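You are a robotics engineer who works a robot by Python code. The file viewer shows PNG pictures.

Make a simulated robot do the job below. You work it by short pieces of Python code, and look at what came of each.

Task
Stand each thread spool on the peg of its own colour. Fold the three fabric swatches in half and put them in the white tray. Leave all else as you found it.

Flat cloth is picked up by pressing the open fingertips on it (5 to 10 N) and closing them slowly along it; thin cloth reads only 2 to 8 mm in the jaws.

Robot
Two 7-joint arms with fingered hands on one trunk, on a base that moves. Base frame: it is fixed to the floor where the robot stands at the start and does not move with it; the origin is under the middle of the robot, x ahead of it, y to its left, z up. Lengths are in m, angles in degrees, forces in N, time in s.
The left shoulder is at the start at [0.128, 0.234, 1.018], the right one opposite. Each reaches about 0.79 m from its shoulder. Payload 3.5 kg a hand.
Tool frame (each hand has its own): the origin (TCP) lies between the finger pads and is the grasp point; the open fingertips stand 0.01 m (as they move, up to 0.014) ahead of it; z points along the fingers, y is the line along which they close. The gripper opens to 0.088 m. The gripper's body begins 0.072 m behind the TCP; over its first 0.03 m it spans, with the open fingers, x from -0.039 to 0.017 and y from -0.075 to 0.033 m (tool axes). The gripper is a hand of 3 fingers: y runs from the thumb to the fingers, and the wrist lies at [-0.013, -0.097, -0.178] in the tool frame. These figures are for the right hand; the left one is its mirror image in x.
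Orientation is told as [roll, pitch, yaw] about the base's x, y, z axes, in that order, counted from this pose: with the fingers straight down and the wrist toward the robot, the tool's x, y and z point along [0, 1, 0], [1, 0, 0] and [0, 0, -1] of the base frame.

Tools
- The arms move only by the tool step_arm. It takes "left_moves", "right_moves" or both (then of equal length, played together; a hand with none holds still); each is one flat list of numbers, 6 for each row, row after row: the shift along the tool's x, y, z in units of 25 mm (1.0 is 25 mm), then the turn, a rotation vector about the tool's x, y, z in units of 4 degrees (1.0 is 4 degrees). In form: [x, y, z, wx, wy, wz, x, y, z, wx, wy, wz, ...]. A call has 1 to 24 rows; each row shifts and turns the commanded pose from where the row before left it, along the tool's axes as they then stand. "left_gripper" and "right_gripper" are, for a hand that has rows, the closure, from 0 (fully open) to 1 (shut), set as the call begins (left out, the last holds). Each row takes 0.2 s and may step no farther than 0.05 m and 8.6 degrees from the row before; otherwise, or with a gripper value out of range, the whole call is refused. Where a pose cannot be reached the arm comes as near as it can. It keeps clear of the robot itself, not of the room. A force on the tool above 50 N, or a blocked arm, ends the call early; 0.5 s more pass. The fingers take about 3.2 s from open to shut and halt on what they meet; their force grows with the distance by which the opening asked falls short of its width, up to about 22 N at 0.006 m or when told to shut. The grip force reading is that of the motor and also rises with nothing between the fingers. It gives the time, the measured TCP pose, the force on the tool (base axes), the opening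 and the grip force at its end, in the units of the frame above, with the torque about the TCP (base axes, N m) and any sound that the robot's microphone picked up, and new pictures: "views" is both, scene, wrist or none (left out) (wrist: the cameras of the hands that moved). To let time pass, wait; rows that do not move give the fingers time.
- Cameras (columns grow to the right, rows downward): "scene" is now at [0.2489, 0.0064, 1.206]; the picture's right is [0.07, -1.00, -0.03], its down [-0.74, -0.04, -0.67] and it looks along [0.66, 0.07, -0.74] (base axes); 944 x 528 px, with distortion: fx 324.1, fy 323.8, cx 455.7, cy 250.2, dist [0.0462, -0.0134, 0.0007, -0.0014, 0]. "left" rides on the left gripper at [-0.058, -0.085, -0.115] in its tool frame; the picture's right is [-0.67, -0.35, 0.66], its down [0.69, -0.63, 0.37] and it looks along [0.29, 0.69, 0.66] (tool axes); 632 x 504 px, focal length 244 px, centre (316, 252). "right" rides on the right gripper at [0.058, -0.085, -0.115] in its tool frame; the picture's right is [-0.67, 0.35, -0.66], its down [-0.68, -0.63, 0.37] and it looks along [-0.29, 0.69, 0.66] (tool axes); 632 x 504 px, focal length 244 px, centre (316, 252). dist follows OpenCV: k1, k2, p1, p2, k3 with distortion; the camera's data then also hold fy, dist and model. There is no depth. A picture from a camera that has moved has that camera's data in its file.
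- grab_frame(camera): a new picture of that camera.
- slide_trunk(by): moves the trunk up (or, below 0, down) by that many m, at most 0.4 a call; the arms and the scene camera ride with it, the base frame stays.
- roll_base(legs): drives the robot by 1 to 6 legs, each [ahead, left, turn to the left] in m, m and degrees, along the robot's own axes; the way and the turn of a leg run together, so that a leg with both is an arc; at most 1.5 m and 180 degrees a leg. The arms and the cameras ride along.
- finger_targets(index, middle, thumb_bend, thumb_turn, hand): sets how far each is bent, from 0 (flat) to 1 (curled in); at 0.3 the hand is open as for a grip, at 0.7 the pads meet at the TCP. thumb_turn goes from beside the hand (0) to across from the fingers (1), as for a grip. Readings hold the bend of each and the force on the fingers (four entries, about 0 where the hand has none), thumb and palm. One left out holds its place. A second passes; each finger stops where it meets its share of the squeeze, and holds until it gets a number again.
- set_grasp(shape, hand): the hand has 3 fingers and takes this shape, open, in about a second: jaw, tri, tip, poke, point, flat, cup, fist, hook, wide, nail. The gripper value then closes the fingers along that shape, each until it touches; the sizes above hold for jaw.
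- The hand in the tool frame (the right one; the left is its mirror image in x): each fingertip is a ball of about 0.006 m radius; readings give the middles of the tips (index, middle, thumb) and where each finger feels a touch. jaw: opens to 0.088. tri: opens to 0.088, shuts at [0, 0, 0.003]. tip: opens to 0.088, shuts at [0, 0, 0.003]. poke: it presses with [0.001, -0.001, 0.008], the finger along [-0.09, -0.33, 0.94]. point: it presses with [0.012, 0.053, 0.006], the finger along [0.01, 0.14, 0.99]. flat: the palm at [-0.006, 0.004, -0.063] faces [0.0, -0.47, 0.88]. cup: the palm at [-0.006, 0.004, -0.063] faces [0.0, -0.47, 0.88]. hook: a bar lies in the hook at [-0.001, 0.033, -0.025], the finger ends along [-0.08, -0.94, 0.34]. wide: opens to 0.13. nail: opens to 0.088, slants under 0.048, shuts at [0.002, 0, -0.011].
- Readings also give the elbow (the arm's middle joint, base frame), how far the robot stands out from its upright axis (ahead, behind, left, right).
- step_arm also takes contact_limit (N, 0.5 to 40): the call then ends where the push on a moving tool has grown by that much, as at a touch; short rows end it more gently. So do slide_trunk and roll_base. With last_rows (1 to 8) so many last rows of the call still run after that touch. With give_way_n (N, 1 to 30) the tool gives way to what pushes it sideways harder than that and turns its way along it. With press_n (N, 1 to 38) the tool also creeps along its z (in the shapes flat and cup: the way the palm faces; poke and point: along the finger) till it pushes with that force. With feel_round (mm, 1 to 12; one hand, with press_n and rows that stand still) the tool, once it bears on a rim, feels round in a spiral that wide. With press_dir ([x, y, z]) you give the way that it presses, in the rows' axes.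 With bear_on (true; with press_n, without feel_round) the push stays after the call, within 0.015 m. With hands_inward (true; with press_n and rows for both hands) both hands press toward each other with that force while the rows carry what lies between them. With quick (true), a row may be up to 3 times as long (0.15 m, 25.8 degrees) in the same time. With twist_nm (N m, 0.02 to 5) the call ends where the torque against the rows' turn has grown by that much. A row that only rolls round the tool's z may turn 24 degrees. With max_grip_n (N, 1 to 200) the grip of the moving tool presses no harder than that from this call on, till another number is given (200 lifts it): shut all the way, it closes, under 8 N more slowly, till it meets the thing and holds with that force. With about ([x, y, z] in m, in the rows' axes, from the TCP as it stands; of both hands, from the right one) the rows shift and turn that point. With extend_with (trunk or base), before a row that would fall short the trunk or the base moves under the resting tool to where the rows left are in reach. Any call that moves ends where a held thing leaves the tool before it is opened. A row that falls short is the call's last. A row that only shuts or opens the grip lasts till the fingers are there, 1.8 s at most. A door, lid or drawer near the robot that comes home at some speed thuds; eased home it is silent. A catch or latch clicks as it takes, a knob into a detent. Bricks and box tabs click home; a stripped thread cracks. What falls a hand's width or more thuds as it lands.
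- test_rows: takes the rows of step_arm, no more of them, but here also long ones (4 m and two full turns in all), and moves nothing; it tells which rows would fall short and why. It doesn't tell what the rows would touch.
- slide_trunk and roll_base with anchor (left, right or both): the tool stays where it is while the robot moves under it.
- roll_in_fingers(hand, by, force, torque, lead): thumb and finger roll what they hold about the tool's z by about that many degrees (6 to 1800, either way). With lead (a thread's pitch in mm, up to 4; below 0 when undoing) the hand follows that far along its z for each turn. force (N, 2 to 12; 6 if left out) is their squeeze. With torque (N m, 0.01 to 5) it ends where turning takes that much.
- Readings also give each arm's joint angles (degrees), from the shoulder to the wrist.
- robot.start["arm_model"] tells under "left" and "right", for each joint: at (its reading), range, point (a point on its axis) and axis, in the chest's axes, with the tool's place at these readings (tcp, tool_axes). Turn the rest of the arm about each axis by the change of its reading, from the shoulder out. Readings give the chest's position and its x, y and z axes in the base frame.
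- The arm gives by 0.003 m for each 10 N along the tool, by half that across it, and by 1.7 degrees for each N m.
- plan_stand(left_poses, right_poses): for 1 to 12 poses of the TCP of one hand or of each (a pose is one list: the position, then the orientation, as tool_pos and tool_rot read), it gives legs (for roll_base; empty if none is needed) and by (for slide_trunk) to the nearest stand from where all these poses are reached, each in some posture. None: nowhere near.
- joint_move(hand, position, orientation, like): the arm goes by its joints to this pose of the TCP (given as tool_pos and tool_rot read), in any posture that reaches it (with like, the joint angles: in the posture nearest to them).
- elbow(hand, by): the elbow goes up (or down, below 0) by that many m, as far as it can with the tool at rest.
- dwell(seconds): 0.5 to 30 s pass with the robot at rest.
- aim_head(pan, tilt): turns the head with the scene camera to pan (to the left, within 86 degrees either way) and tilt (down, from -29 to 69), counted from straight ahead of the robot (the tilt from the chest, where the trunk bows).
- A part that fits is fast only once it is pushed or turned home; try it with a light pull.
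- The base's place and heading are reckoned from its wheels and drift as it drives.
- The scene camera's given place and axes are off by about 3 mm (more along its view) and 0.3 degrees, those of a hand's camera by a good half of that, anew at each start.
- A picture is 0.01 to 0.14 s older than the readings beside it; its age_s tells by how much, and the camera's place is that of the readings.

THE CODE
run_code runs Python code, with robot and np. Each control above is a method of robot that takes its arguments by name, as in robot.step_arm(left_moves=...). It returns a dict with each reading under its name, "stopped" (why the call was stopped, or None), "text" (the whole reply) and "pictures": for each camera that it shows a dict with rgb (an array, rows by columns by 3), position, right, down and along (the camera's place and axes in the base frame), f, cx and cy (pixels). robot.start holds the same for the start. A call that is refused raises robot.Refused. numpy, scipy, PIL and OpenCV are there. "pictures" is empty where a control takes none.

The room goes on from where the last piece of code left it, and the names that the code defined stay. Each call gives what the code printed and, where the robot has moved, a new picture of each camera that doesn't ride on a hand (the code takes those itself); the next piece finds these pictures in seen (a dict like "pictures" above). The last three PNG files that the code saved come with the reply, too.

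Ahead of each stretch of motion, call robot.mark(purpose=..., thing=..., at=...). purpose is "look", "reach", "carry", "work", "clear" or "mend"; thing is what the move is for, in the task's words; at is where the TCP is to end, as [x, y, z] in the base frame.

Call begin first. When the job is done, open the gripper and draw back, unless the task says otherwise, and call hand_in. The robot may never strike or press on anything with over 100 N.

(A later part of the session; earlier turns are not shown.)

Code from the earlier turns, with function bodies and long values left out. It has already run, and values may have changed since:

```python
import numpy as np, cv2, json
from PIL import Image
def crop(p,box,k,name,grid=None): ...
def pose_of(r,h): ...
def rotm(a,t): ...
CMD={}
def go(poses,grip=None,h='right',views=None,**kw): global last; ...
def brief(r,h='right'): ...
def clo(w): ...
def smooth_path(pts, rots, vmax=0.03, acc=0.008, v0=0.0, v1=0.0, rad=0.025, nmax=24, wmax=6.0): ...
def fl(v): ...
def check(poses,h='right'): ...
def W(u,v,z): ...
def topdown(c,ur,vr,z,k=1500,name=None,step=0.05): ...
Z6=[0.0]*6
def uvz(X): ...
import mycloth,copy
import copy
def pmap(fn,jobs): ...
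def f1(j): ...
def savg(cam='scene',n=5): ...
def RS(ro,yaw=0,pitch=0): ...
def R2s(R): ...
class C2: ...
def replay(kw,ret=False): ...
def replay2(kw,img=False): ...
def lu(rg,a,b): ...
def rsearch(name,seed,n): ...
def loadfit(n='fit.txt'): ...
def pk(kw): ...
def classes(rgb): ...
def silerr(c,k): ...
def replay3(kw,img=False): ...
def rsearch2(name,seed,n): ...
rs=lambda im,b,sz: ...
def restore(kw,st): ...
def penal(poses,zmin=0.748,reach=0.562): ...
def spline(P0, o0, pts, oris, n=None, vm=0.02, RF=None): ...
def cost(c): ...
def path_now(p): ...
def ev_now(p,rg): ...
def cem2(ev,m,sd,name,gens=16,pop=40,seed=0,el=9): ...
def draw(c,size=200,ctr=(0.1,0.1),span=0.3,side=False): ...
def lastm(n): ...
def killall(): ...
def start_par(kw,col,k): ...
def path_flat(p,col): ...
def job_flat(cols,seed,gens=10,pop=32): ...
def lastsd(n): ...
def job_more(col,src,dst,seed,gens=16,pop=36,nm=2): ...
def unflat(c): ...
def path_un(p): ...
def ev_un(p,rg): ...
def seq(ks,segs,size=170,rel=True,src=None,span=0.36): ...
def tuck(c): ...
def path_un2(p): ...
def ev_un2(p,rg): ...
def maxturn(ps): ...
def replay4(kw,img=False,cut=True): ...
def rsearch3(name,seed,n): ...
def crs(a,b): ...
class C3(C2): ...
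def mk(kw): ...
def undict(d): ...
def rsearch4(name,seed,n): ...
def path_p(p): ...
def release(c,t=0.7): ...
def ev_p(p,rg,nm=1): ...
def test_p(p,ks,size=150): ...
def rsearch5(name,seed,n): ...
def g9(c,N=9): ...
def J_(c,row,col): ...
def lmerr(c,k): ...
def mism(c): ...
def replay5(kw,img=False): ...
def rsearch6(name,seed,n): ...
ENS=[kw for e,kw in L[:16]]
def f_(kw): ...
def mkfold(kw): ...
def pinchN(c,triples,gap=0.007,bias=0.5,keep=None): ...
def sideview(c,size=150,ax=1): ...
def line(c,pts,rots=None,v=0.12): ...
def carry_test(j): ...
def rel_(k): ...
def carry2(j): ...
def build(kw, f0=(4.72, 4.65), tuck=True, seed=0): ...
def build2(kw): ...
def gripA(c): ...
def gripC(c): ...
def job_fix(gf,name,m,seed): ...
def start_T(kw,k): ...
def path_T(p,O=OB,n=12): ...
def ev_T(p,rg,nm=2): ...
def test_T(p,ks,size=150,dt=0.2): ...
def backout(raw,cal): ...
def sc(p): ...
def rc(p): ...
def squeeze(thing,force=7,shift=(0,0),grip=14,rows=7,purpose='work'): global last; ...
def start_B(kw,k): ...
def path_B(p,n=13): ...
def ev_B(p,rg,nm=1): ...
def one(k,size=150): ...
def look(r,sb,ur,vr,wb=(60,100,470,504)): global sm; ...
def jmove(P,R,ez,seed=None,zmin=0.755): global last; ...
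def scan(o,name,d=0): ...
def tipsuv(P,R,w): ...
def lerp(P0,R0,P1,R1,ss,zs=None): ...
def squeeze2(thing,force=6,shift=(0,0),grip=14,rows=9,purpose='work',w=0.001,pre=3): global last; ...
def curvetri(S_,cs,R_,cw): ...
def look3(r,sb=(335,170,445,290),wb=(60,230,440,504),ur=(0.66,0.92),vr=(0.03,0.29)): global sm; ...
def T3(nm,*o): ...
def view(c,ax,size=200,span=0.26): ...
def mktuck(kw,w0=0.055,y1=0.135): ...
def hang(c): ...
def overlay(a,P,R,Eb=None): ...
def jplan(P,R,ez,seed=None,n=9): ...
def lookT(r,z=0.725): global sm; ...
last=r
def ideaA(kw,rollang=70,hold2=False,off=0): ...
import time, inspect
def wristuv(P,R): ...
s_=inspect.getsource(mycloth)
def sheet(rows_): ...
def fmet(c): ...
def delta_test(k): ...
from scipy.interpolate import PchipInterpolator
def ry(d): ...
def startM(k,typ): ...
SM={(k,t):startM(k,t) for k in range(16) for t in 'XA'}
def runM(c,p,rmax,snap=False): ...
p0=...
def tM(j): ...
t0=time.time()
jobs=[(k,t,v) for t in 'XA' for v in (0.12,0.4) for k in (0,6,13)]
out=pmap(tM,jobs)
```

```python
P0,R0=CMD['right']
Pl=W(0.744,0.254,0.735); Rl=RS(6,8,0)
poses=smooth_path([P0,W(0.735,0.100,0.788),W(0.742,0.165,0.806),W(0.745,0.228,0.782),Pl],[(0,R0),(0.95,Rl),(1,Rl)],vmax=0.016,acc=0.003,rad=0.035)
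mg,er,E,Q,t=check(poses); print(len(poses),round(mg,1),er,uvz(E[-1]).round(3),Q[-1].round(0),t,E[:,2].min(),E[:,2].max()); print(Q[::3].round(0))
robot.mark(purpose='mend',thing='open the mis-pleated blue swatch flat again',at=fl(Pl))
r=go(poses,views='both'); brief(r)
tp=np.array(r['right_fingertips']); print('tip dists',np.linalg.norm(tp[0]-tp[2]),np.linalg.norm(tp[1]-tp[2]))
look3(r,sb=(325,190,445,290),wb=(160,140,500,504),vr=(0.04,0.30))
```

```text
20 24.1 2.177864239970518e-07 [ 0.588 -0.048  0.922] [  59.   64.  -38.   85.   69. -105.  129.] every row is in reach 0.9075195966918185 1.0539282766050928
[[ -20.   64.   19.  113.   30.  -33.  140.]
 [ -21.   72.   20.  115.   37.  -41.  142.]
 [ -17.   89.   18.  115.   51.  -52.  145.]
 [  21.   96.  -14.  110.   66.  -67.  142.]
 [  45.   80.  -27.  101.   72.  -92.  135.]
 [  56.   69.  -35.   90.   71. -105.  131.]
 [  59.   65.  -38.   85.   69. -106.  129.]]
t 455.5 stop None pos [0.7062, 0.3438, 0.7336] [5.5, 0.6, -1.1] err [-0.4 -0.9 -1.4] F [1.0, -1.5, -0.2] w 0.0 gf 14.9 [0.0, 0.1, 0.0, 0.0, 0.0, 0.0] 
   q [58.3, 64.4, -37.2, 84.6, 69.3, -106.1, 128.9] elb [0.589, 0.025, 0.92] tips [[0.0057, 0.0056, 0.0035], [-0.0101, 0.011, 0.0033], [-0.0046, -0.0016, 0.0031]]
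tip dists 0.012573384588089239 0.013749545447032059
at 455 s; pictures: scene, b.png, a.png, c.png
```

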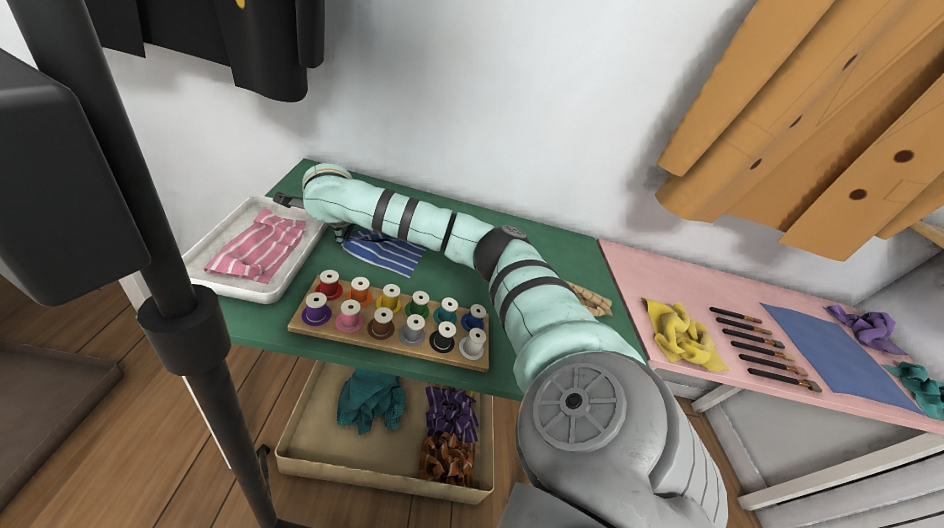

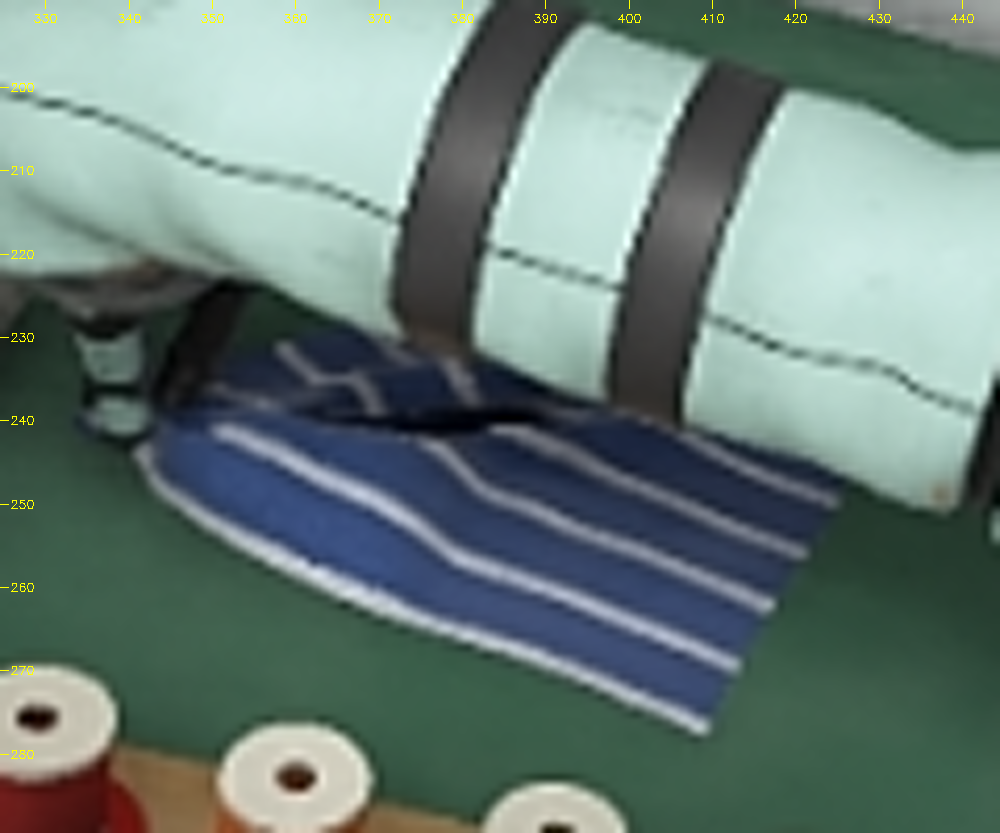

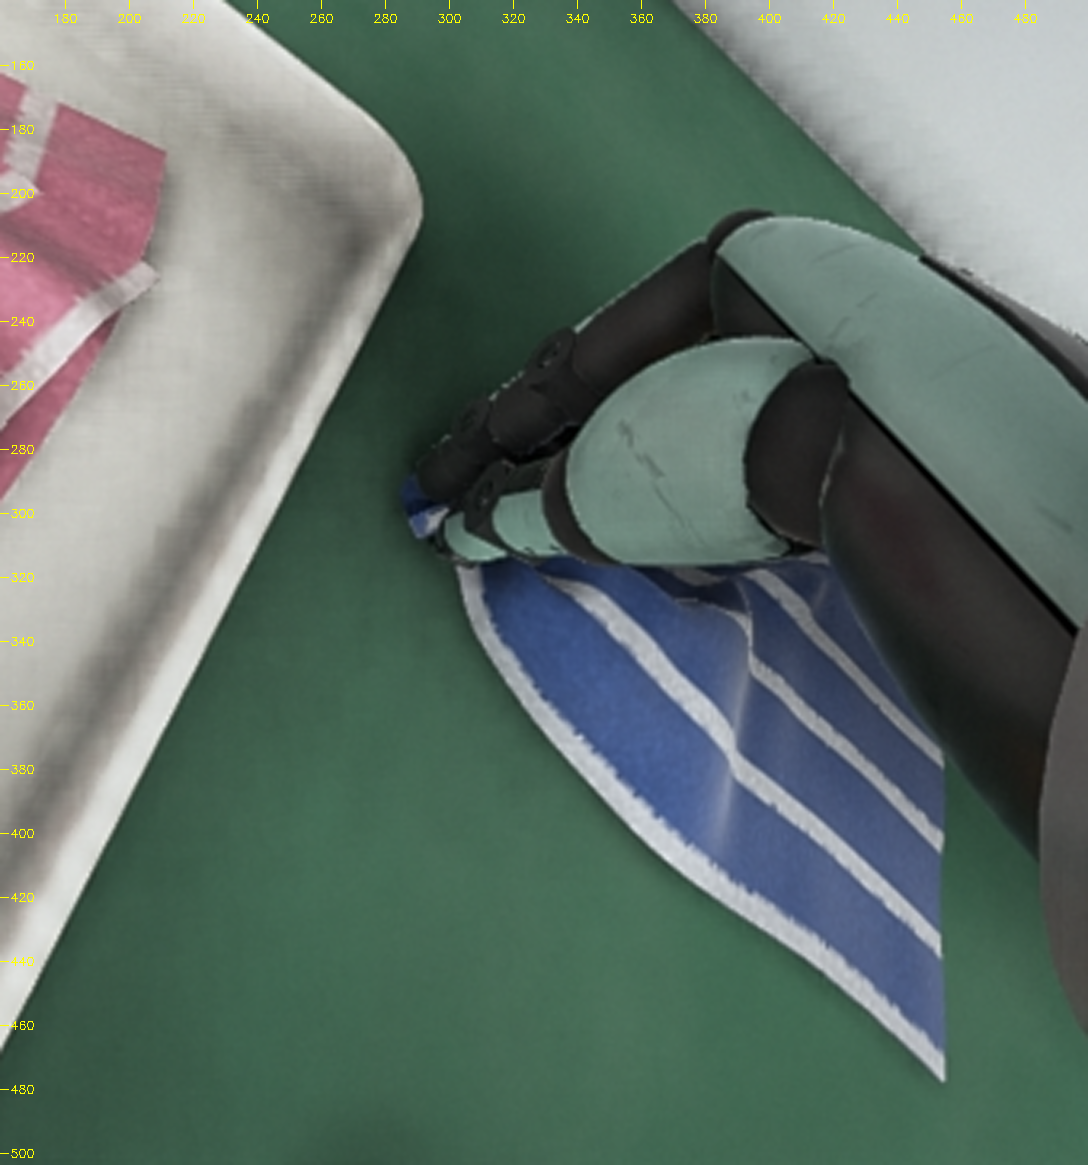

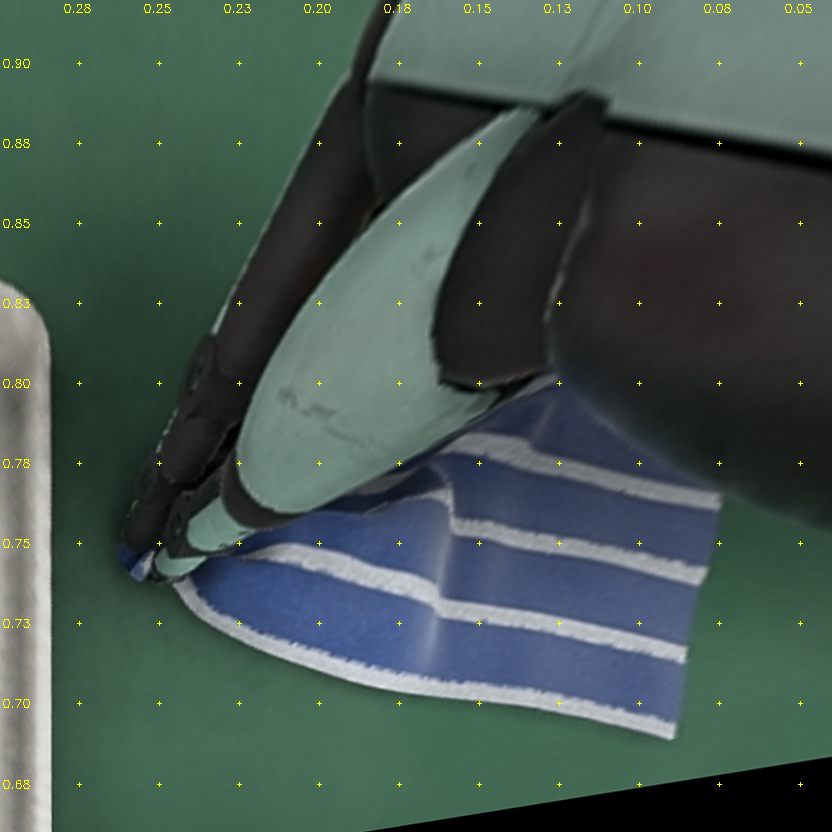

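```python
def spread(thing,w,force=4,dy=0.0,rows=9,pre=3,purpose='work'):
    global last
    P,R=CMD['right']; robot.mark(purpose=purpose,thing=thing,at=fl(P+R[:,1]*dy))
    r=robot.step_arm(right_moves=Z6*pre,press_n=force); last=r; z1=r['right_tool_pos'][2]; f1=r['right_contact_force']
    mv=[]
    for i in range(rows): mv+=[0,dy/0.025/(rows-1) if i<rows-1 else 0,0,0,0,0]
    r=robot.step_arm(right_moves=mv,press_n=force,right_gripper=clo(w),views='both'); last=r
    CMD['right']=(pose_of(r,'right')[0]-[0,0,0.003*force/7],R); print('pressed at z',z1,f1); brief(r); return r
r=spread('lay down and smooth the near-left corner of the blue swatch',0.046,force=4,dy=0.0,rows=9)
look3(r,sb=(325,190,445,290),wb=(160,140,500,504),vr=(0.04,0.30))
```

```text
pressed at z 0.7324 [1.2, -1.1, 2.9]
t 459.0 stop None pos [0.7067, 0.3445, 0.7319] [5.5, 0.3, -1.1] err [0.  0.  1.7] F [2.4, -0.4, 4.3] w 0.047 gf 0.1 [0.0, 0.1, 0.1, 0.0, 0.0, 0.1] 
   q [58.2, 64.1, -37.4, 84.3, 68.6, -105.8, 128.8] elb [0.589, 0.026, 0.919] tips [[0.0053, 0.0292, 0.0041], [-0.0104, 0.0298, 0.0028], [-0.0007, -0.0302, 0.0034]]
at 459 s; pictures: scene, b.png, a.png, c.png
```

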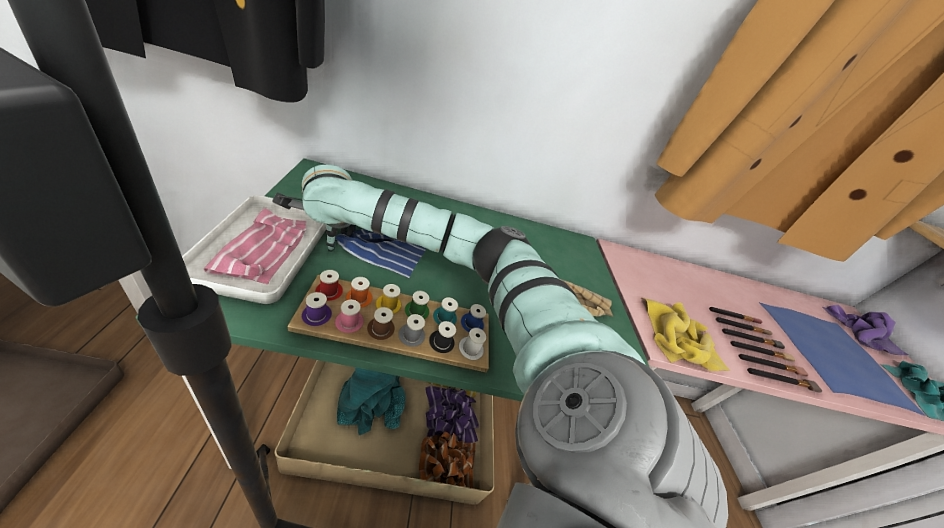

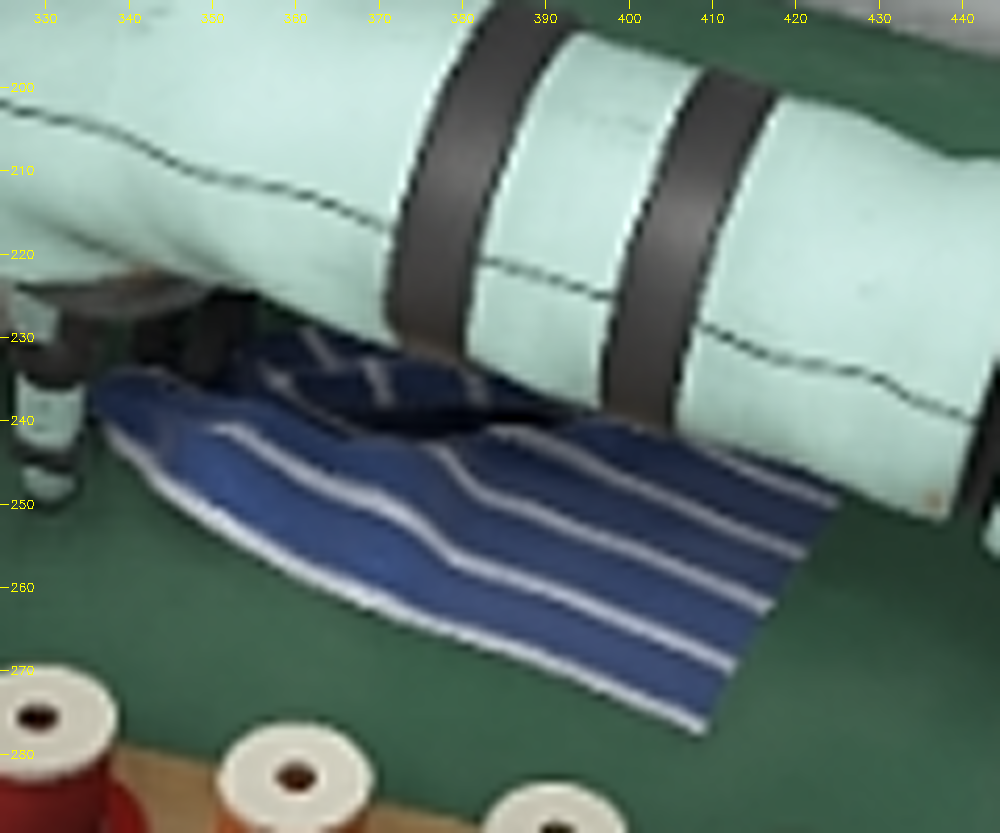

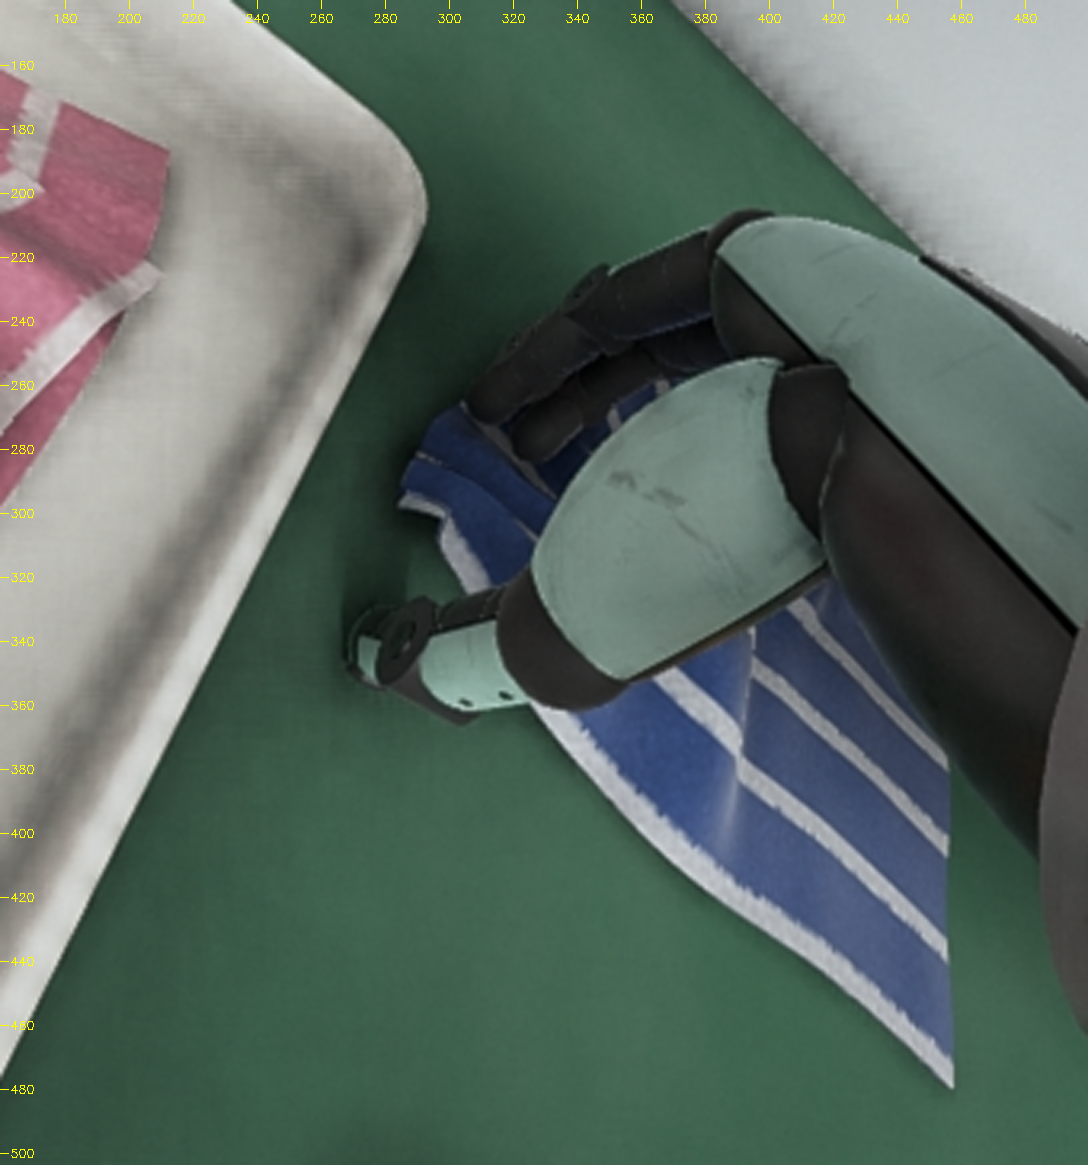

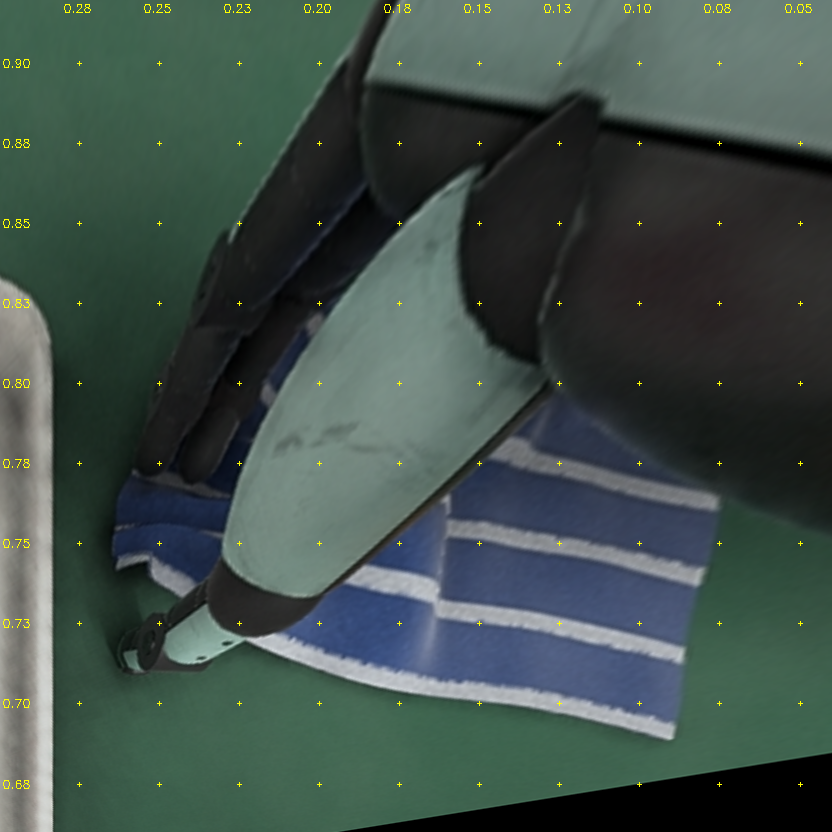

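```python
P0,R0=CMD['right']
Ph=W(0.855,0.185,0.795); Rh=RS(8,5,0)
poses=smooth_path([P0,W(0.748,0.250,0.775),W(0.81,0.215,0.80),Ph],[(0,R0),(1,Rh)],vmax=0.024,acc=0.006,rad=0.04)
mg,er,E,Q,t=check(poses); print(len(poses),round(mg,1),er,uvz(E[-1]).round(3),Q[-1].round(0),t,E[:,2].min(),E[:,2].max())
robot.mark(purpose='reach',thing='far-left corner of the blue swatch',at=fl(W(0.855,0.20,0.732)))
r=go(poses,views='both'); brief(r)
look3(r,sb=(325,180,445,290),wb=(140,200,500,504),ur=(0.68,0.94),vr=(0.04,0.30))
```

```text
11 43.3 9.199323276135501e-08 [ 0.599 -0.088  0.962] [ 56.  75. -29.  71.  72. -88. 100.] every row is in reach 0.9196720418438231 0.9617367022258249
t 461.6 stop None pos [0.8258, 0.2897, 0.7946] [7.4, 0.5, 2.2] err [ 0.5 -0.4 -0.4] F [0.7, 0.7, 0.3] w 0.0463 gf 0.1 [0.0, 0.1, 0.1, 0.1, 0.1, 0.0] 
   q [56.4, 74.6, -28.4, 70.9, 71.8, -88.8, 99.8] elb [0.605, -0.012, 0.96] tips [[0.0053, 0.0292, 0.0041], [-0.0103, 0.0281, 0.0037], [-0.0007, -0.0302, 0.0034]]
at 462 s; pictures: scene, b.png, a.png, c.png
```

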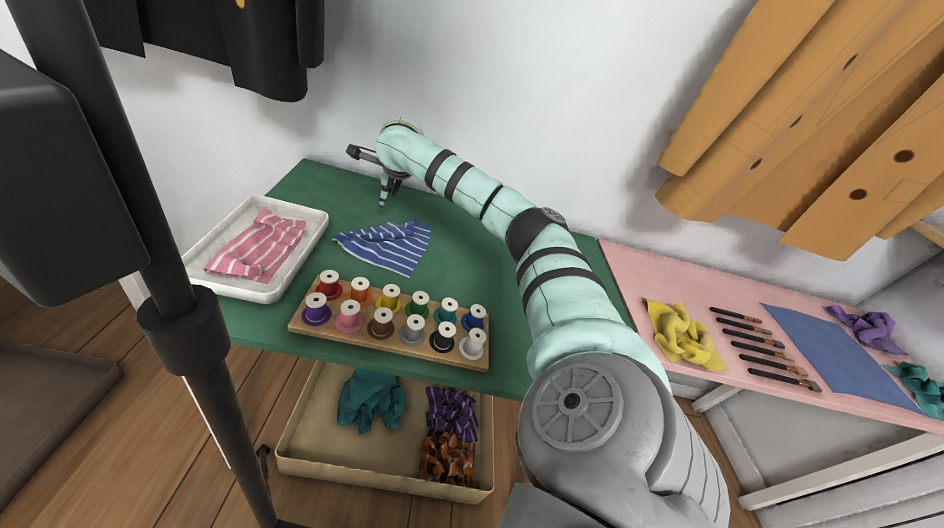

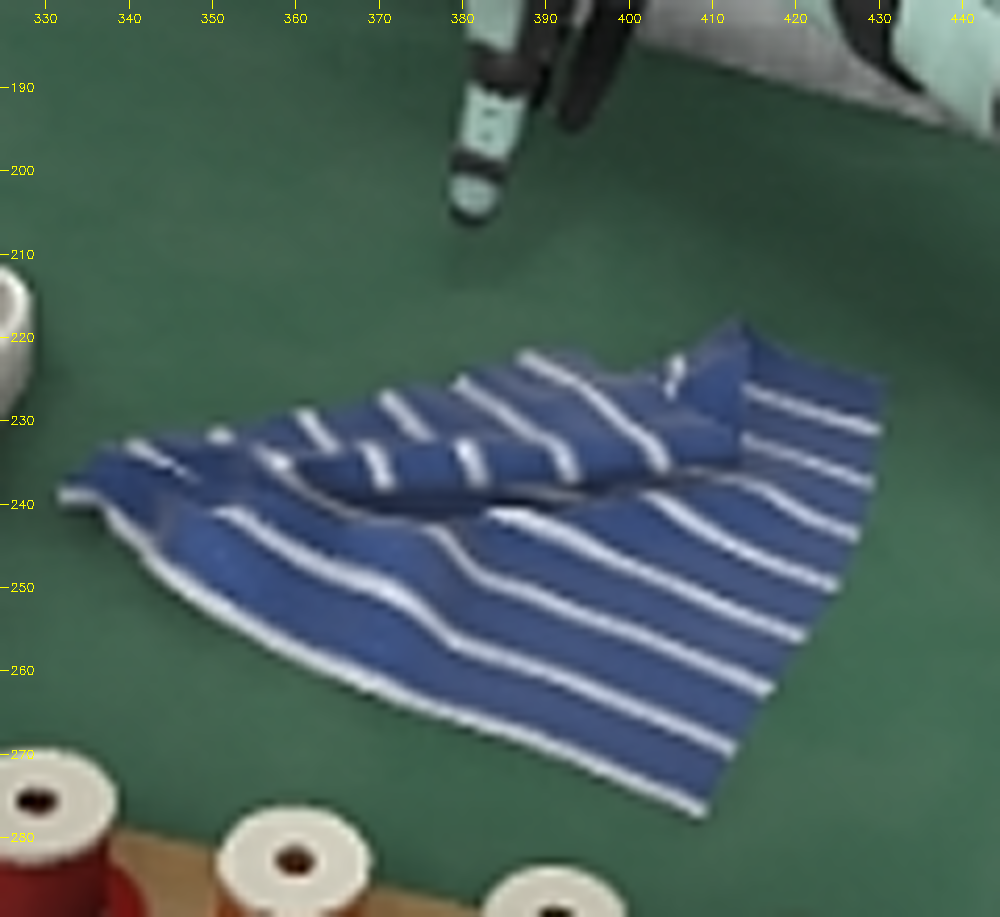

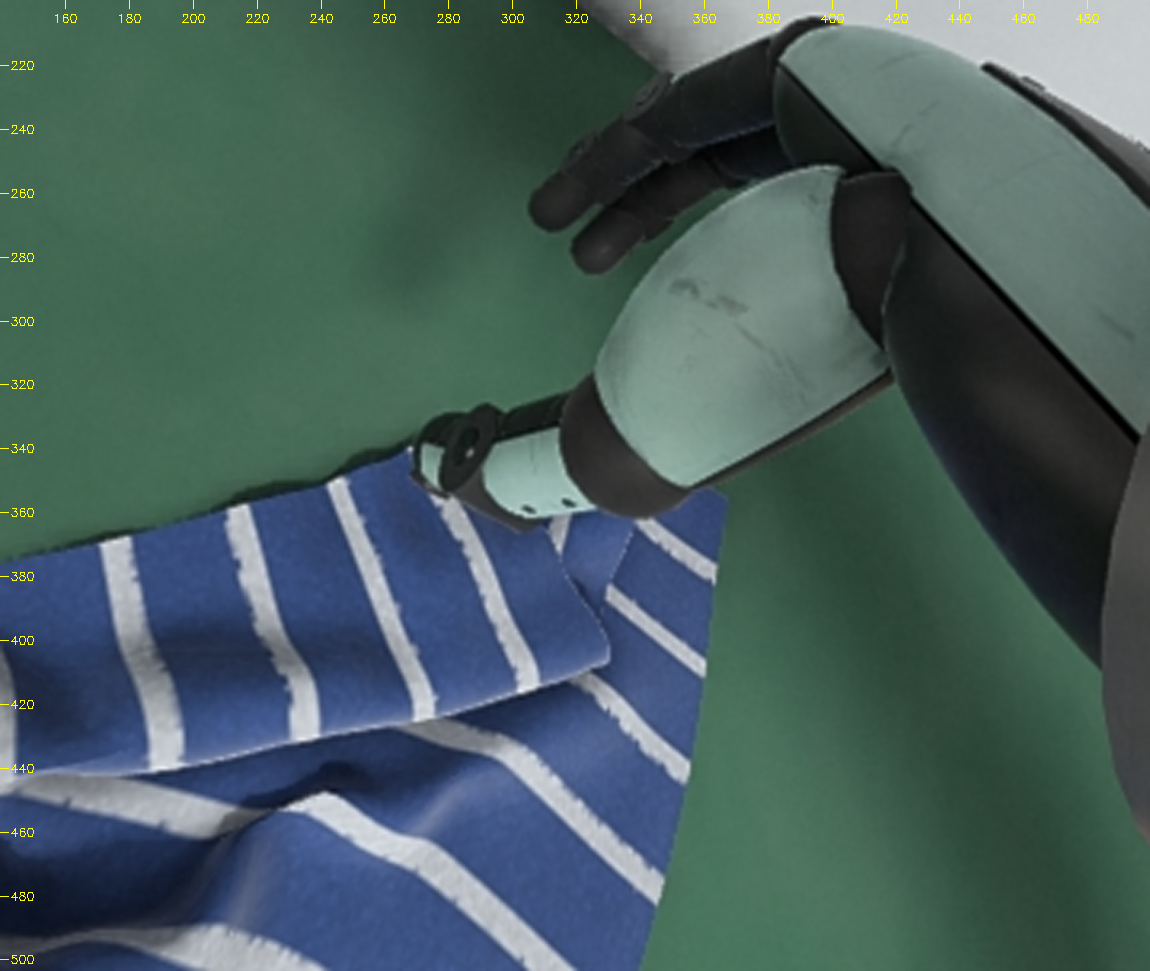

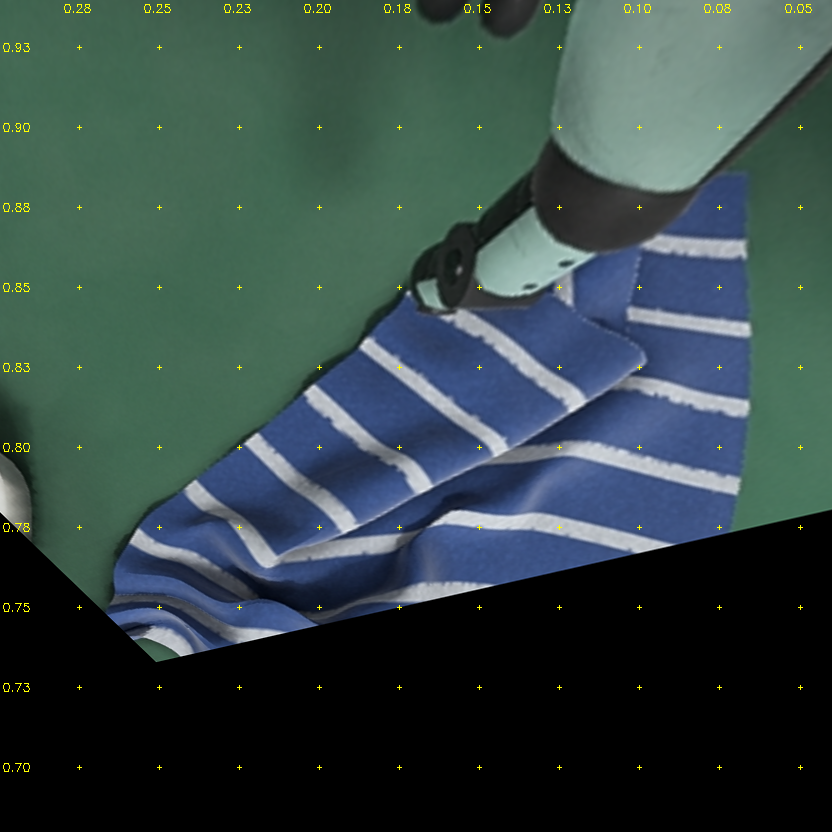

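```python
rh=r; rp=r['pictures']['right']
sm=savg(n=8)
crop(sm,(366,210,426,248),18,'b.png',5)
topdown(sc(sm),(0.70,0.92),(0.04,0.30),0.721,3800,'c.png',step=0.025)
crop(rp,(200,310,400,450),5.5,'a.png',10)
cs_,cw_=sc(sm),rc(rp)
T3('edge s7',(cs_,(387.3,222.3)),(cw_,(268.5,340)))
T3('edge s6',(cs_,(379.5,225.3)),(cw_,(245,349.5)))
T3('edge s5',(cs_,(370.7,227.2)),(cw_,(213.5,358)))
T3('ridge s7',(cs_,(404,235.5)),(cw_,(305,416)))
T3('ridge s6',(cs_,(393,237)),(cw_,(273,425)))
T3('ridge end',(cs_,(413.5,235)),(cw_,(330,408)))
```

```text
edge s7 [0.8483 0.1726 0.7235] [0. 0.]
edge s6 [0.8336 0.1867 0.7207] [0.4 1.2]
edge s5 [0.8188 0.2041 0.7201] [0.2 0.8]
ridge s7 [0.8109 0.1236 0.7276] [0.4 1.2]
ridge s6 [0.7974 0.1462 0.7264] [0.5 1.9]
ridge end [0.824  0.1025 0.7262] [0.6 1.7]
at 462 s; pictures: b.png, c.png, a.png
```

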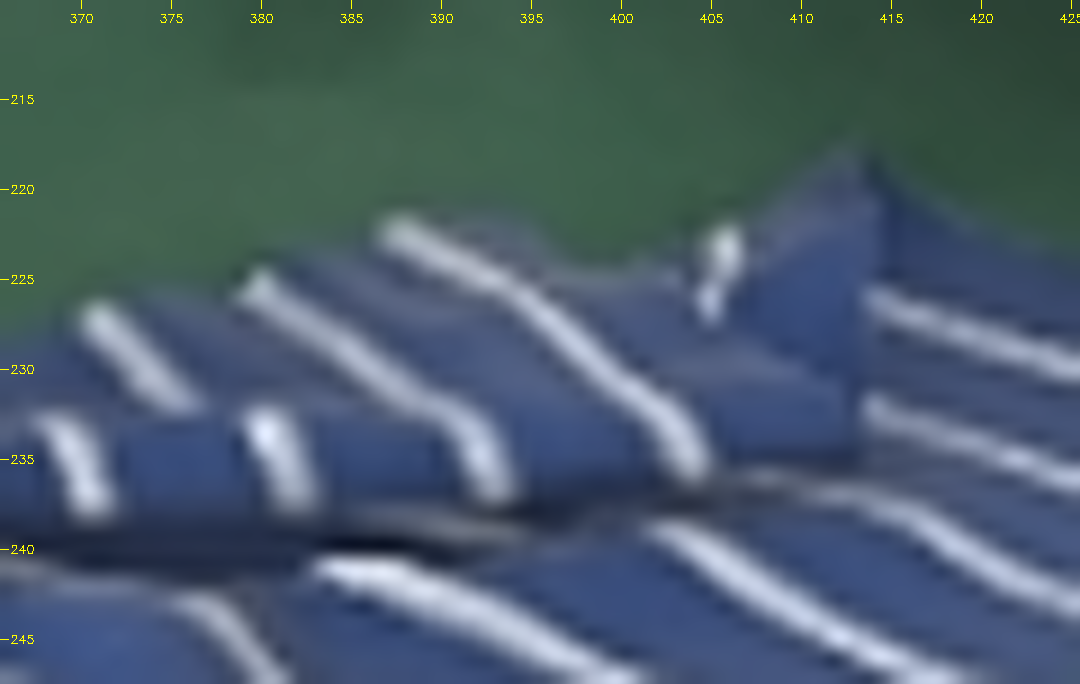

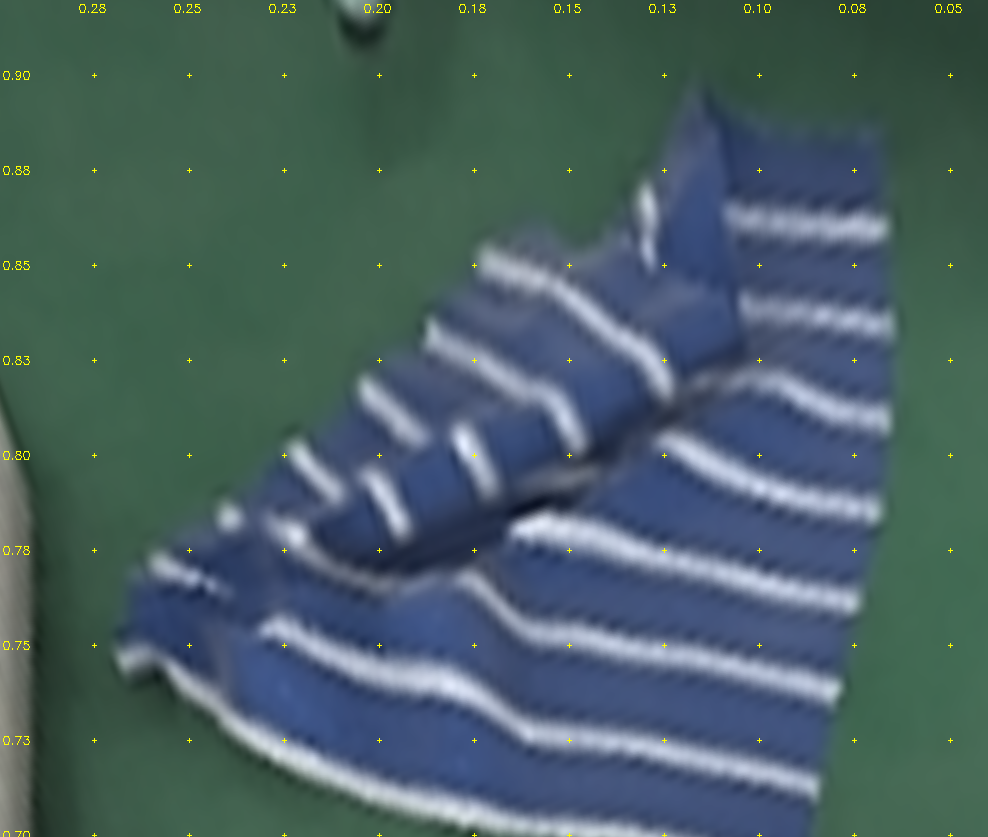

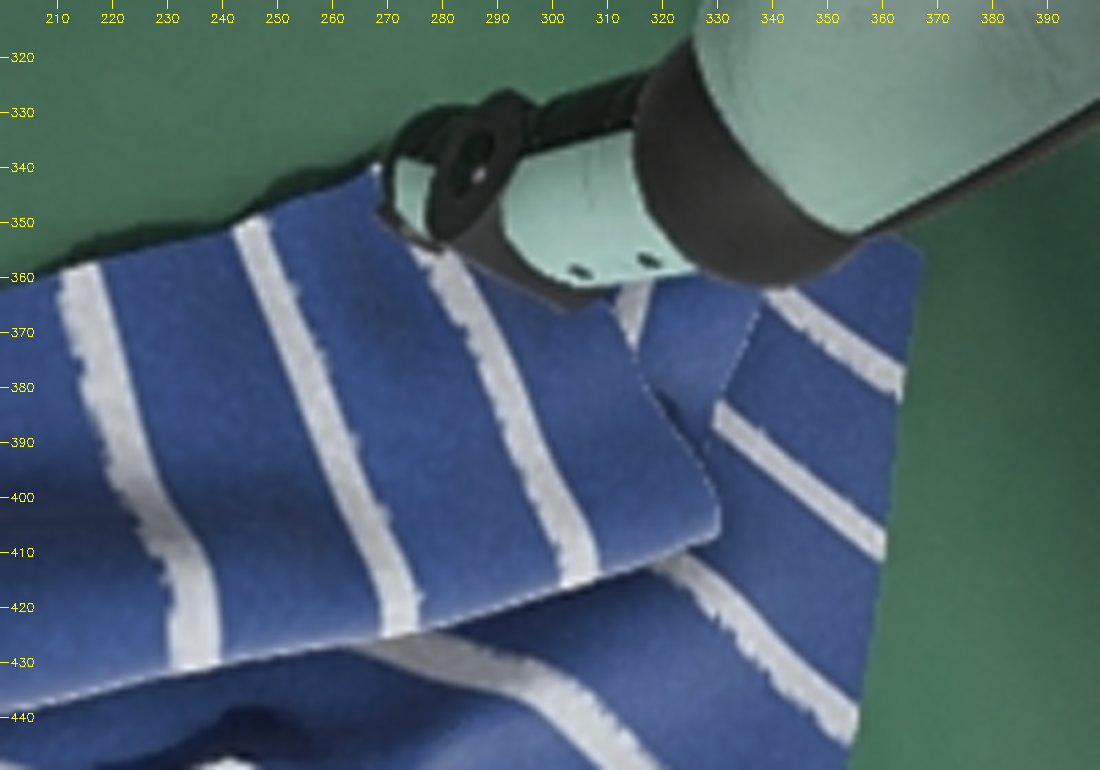

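```python
P0,R0=CMD['right']
P1=W(0.8432,0.1671,0.7365); R1=RS(2,38,0)
print(tipsuv(P1,R1,0.039))
poses=smooth_path([P0,W(0.845,0.169,0.765),P1],[(0,R0),(0.8,R1),(1,R1)],vmax=0.012,acc=0.004,rad=0.02)
mg,er,E,Q,t=check(poses); print(len(poses),round(mg,1),er,uvz(E[-1]).round(3),Q[-1].round(0),t,E[:,2].min(),E[:,2].max())
if mg>8 and 'every row' in t:
    robot.mark(purpose='reach',thing='far-left corner of the blue swatch',at=fl(P1))
    r=go(poses,grip=clo(0.039),views='both'); brief(r)
    look3(r,sb=(345,180,445,280),wb=(200,200,420,420),ur=(0.74,0.94),vr=(0.06,0.26))
```

```text
[array([0.866 , 0.1557, 0.7337]), array([0.8578, 0.1444, 0.7332]), array([0.8231, 0.1829, 0.7345])]
11 36.0 1.8963662013196937e-07 [ 0.588 -0.026  0.931] [  64.   63.  -35.   57.   72. -114.  136.] every row is in reach 0.9312140272582723 0.9595313117977966
t 464.1 stop None pos [0.8157, 0.2706, 0.736] [1.5, 0.3, -31.0] err [-0.1 -0.2 -0.5] F [0.3, -0.1, -0.6] w 0.0384 gf 0.1 [0.0, 0.1, 0.0, 0.0, 0.0, 0.1] 
   q [63.6, 62.1, -33.8, 56.7, 71.3, -114.2, 135.4] elb [0.586, 0.049, 0.93] tips [[0.0053, 0.0256, 0.0034], [-0.0099, 0.0252, 0.0033], [-0.0001, -0.0261, 0.0016]]
at 464 s; pictures: scene, b.png, a.png, c.png
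```

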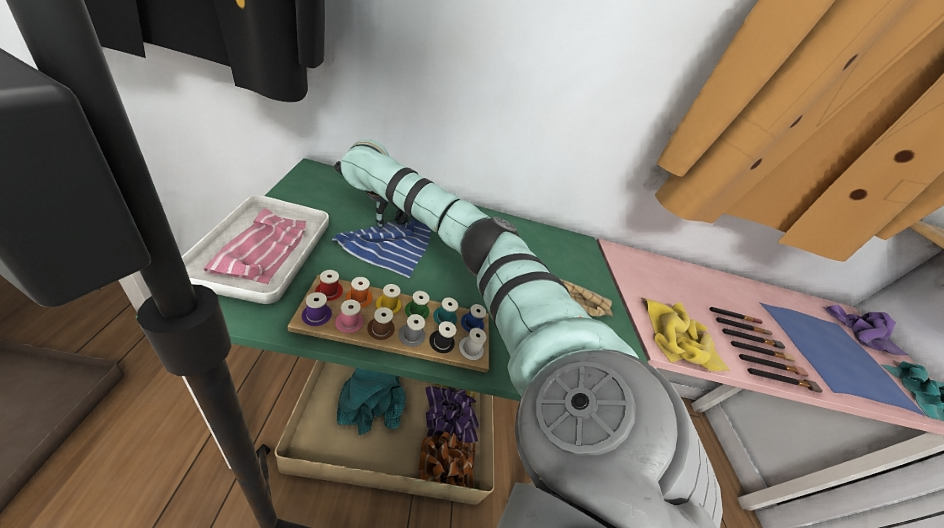

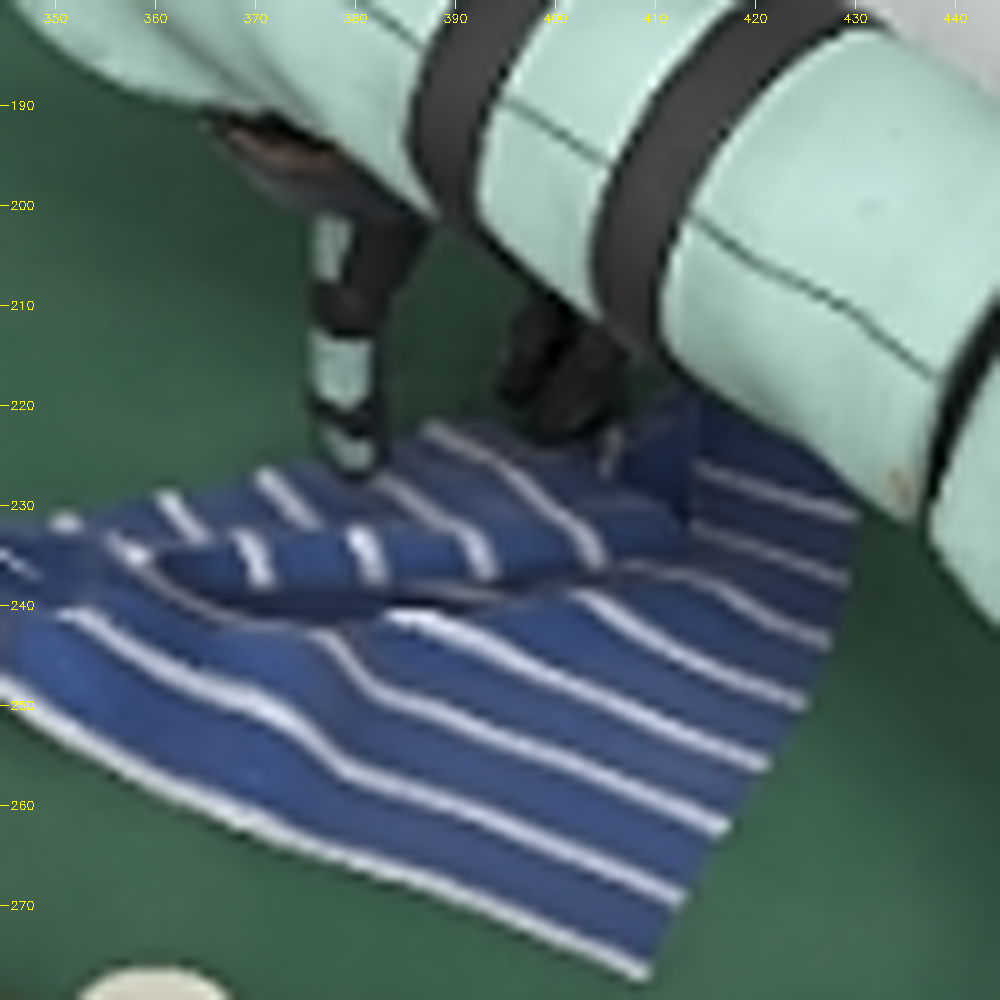

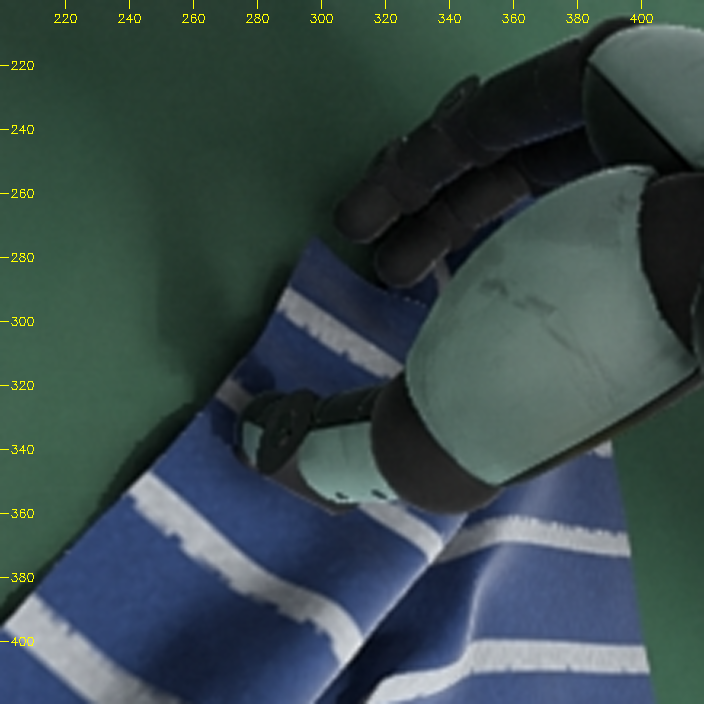

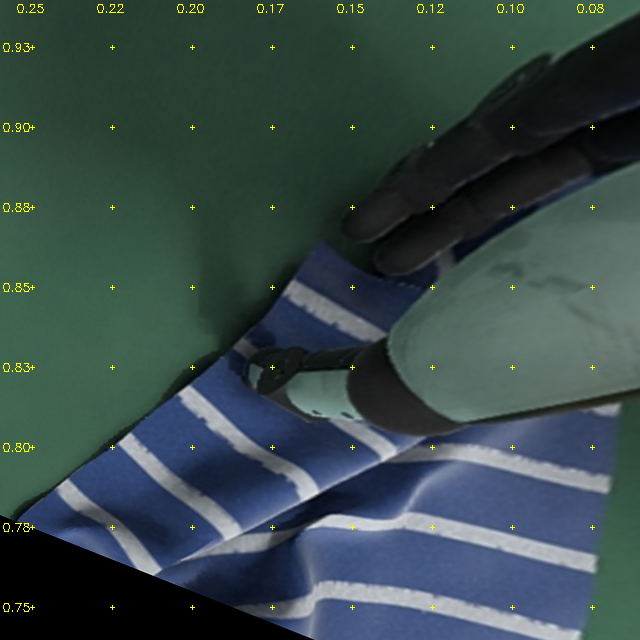

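```python
def pinch3(thing,force=6,dy=-0.012,grip=15,rows=9,nsh=7,pre=4,purpose='work'):
    global last
    P,R=CMD['right']; robot.mark(purpose=purpose,thing='pinch '+thing,at=fl((P+R[:,1]*dy)*[1,1,0]+[0,0,0.73]))
    r=robot.step_arm(right_moves=Z6*pre,press_n=force); last=r; z1=r['right_tool_pos'][2]; f1=r['right_contact_force']
    if f1[2]<force*0.55:
        r=robot.step_arm(right_moves=Z6*2,press_n=force); last=r; z1=r['right_tool_pos'][2]; f1=r['right_contact_force']
    mv=[]
    for i in range(rows): mv+=[0,dy/0.025/nsh if i<nsh else 0,0,0,0,0]
    r=robot.step_arm(right_moves=mv,press_n=force,right_gripper=1.0,max_grip_n=grip,views='both'); last=r
    CMD['right']=(pose_of(r,'right')[0]-[0,0,0.003*force/7],R); print('pressed at z',z1,f1); brief(r); tipd(r); return r
def tipd(r):
    tp=np.array(r['right_fingertips']); print('tip dists',(np.linalg.norm(tp[:2]-tp[2],axis=1)*1000).round(1))
r=pinch3('far-left corner of the blue swatch')
look3(r,sb=(345,180,445,280),wb=(200,200,420,420),ur=(0.74,0.94),vr=(0.06,0.26))
```

```text
pressed at z 0.7301 [0.2, 0.5, 5.9]
t 467.7 stop None pos [0.8054, 0.2773, 0.731] [1.6, 0.3, -31.0] err [0.  0.  2.6] F [1.8, 0.1, 7.3] w 0.0 gf 12.8 [0.0, 1.2, 0.0, 0.1, 0.0, 0.0] 
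   q [63.4, 60.9, -33.7, 57.3, 71.0, -115.0, 137.2] elb [0.583, 0.052, 0.925] tips [[0.0036, -0.0007, 0.0034], [-0.0091, 0.0003, 0.0038], [-0.0001, -0.0119, 0.0036]]
tip dists [11.8 15.2]
at 468 s; pictures: scene, b.png, a.png, c.png
```

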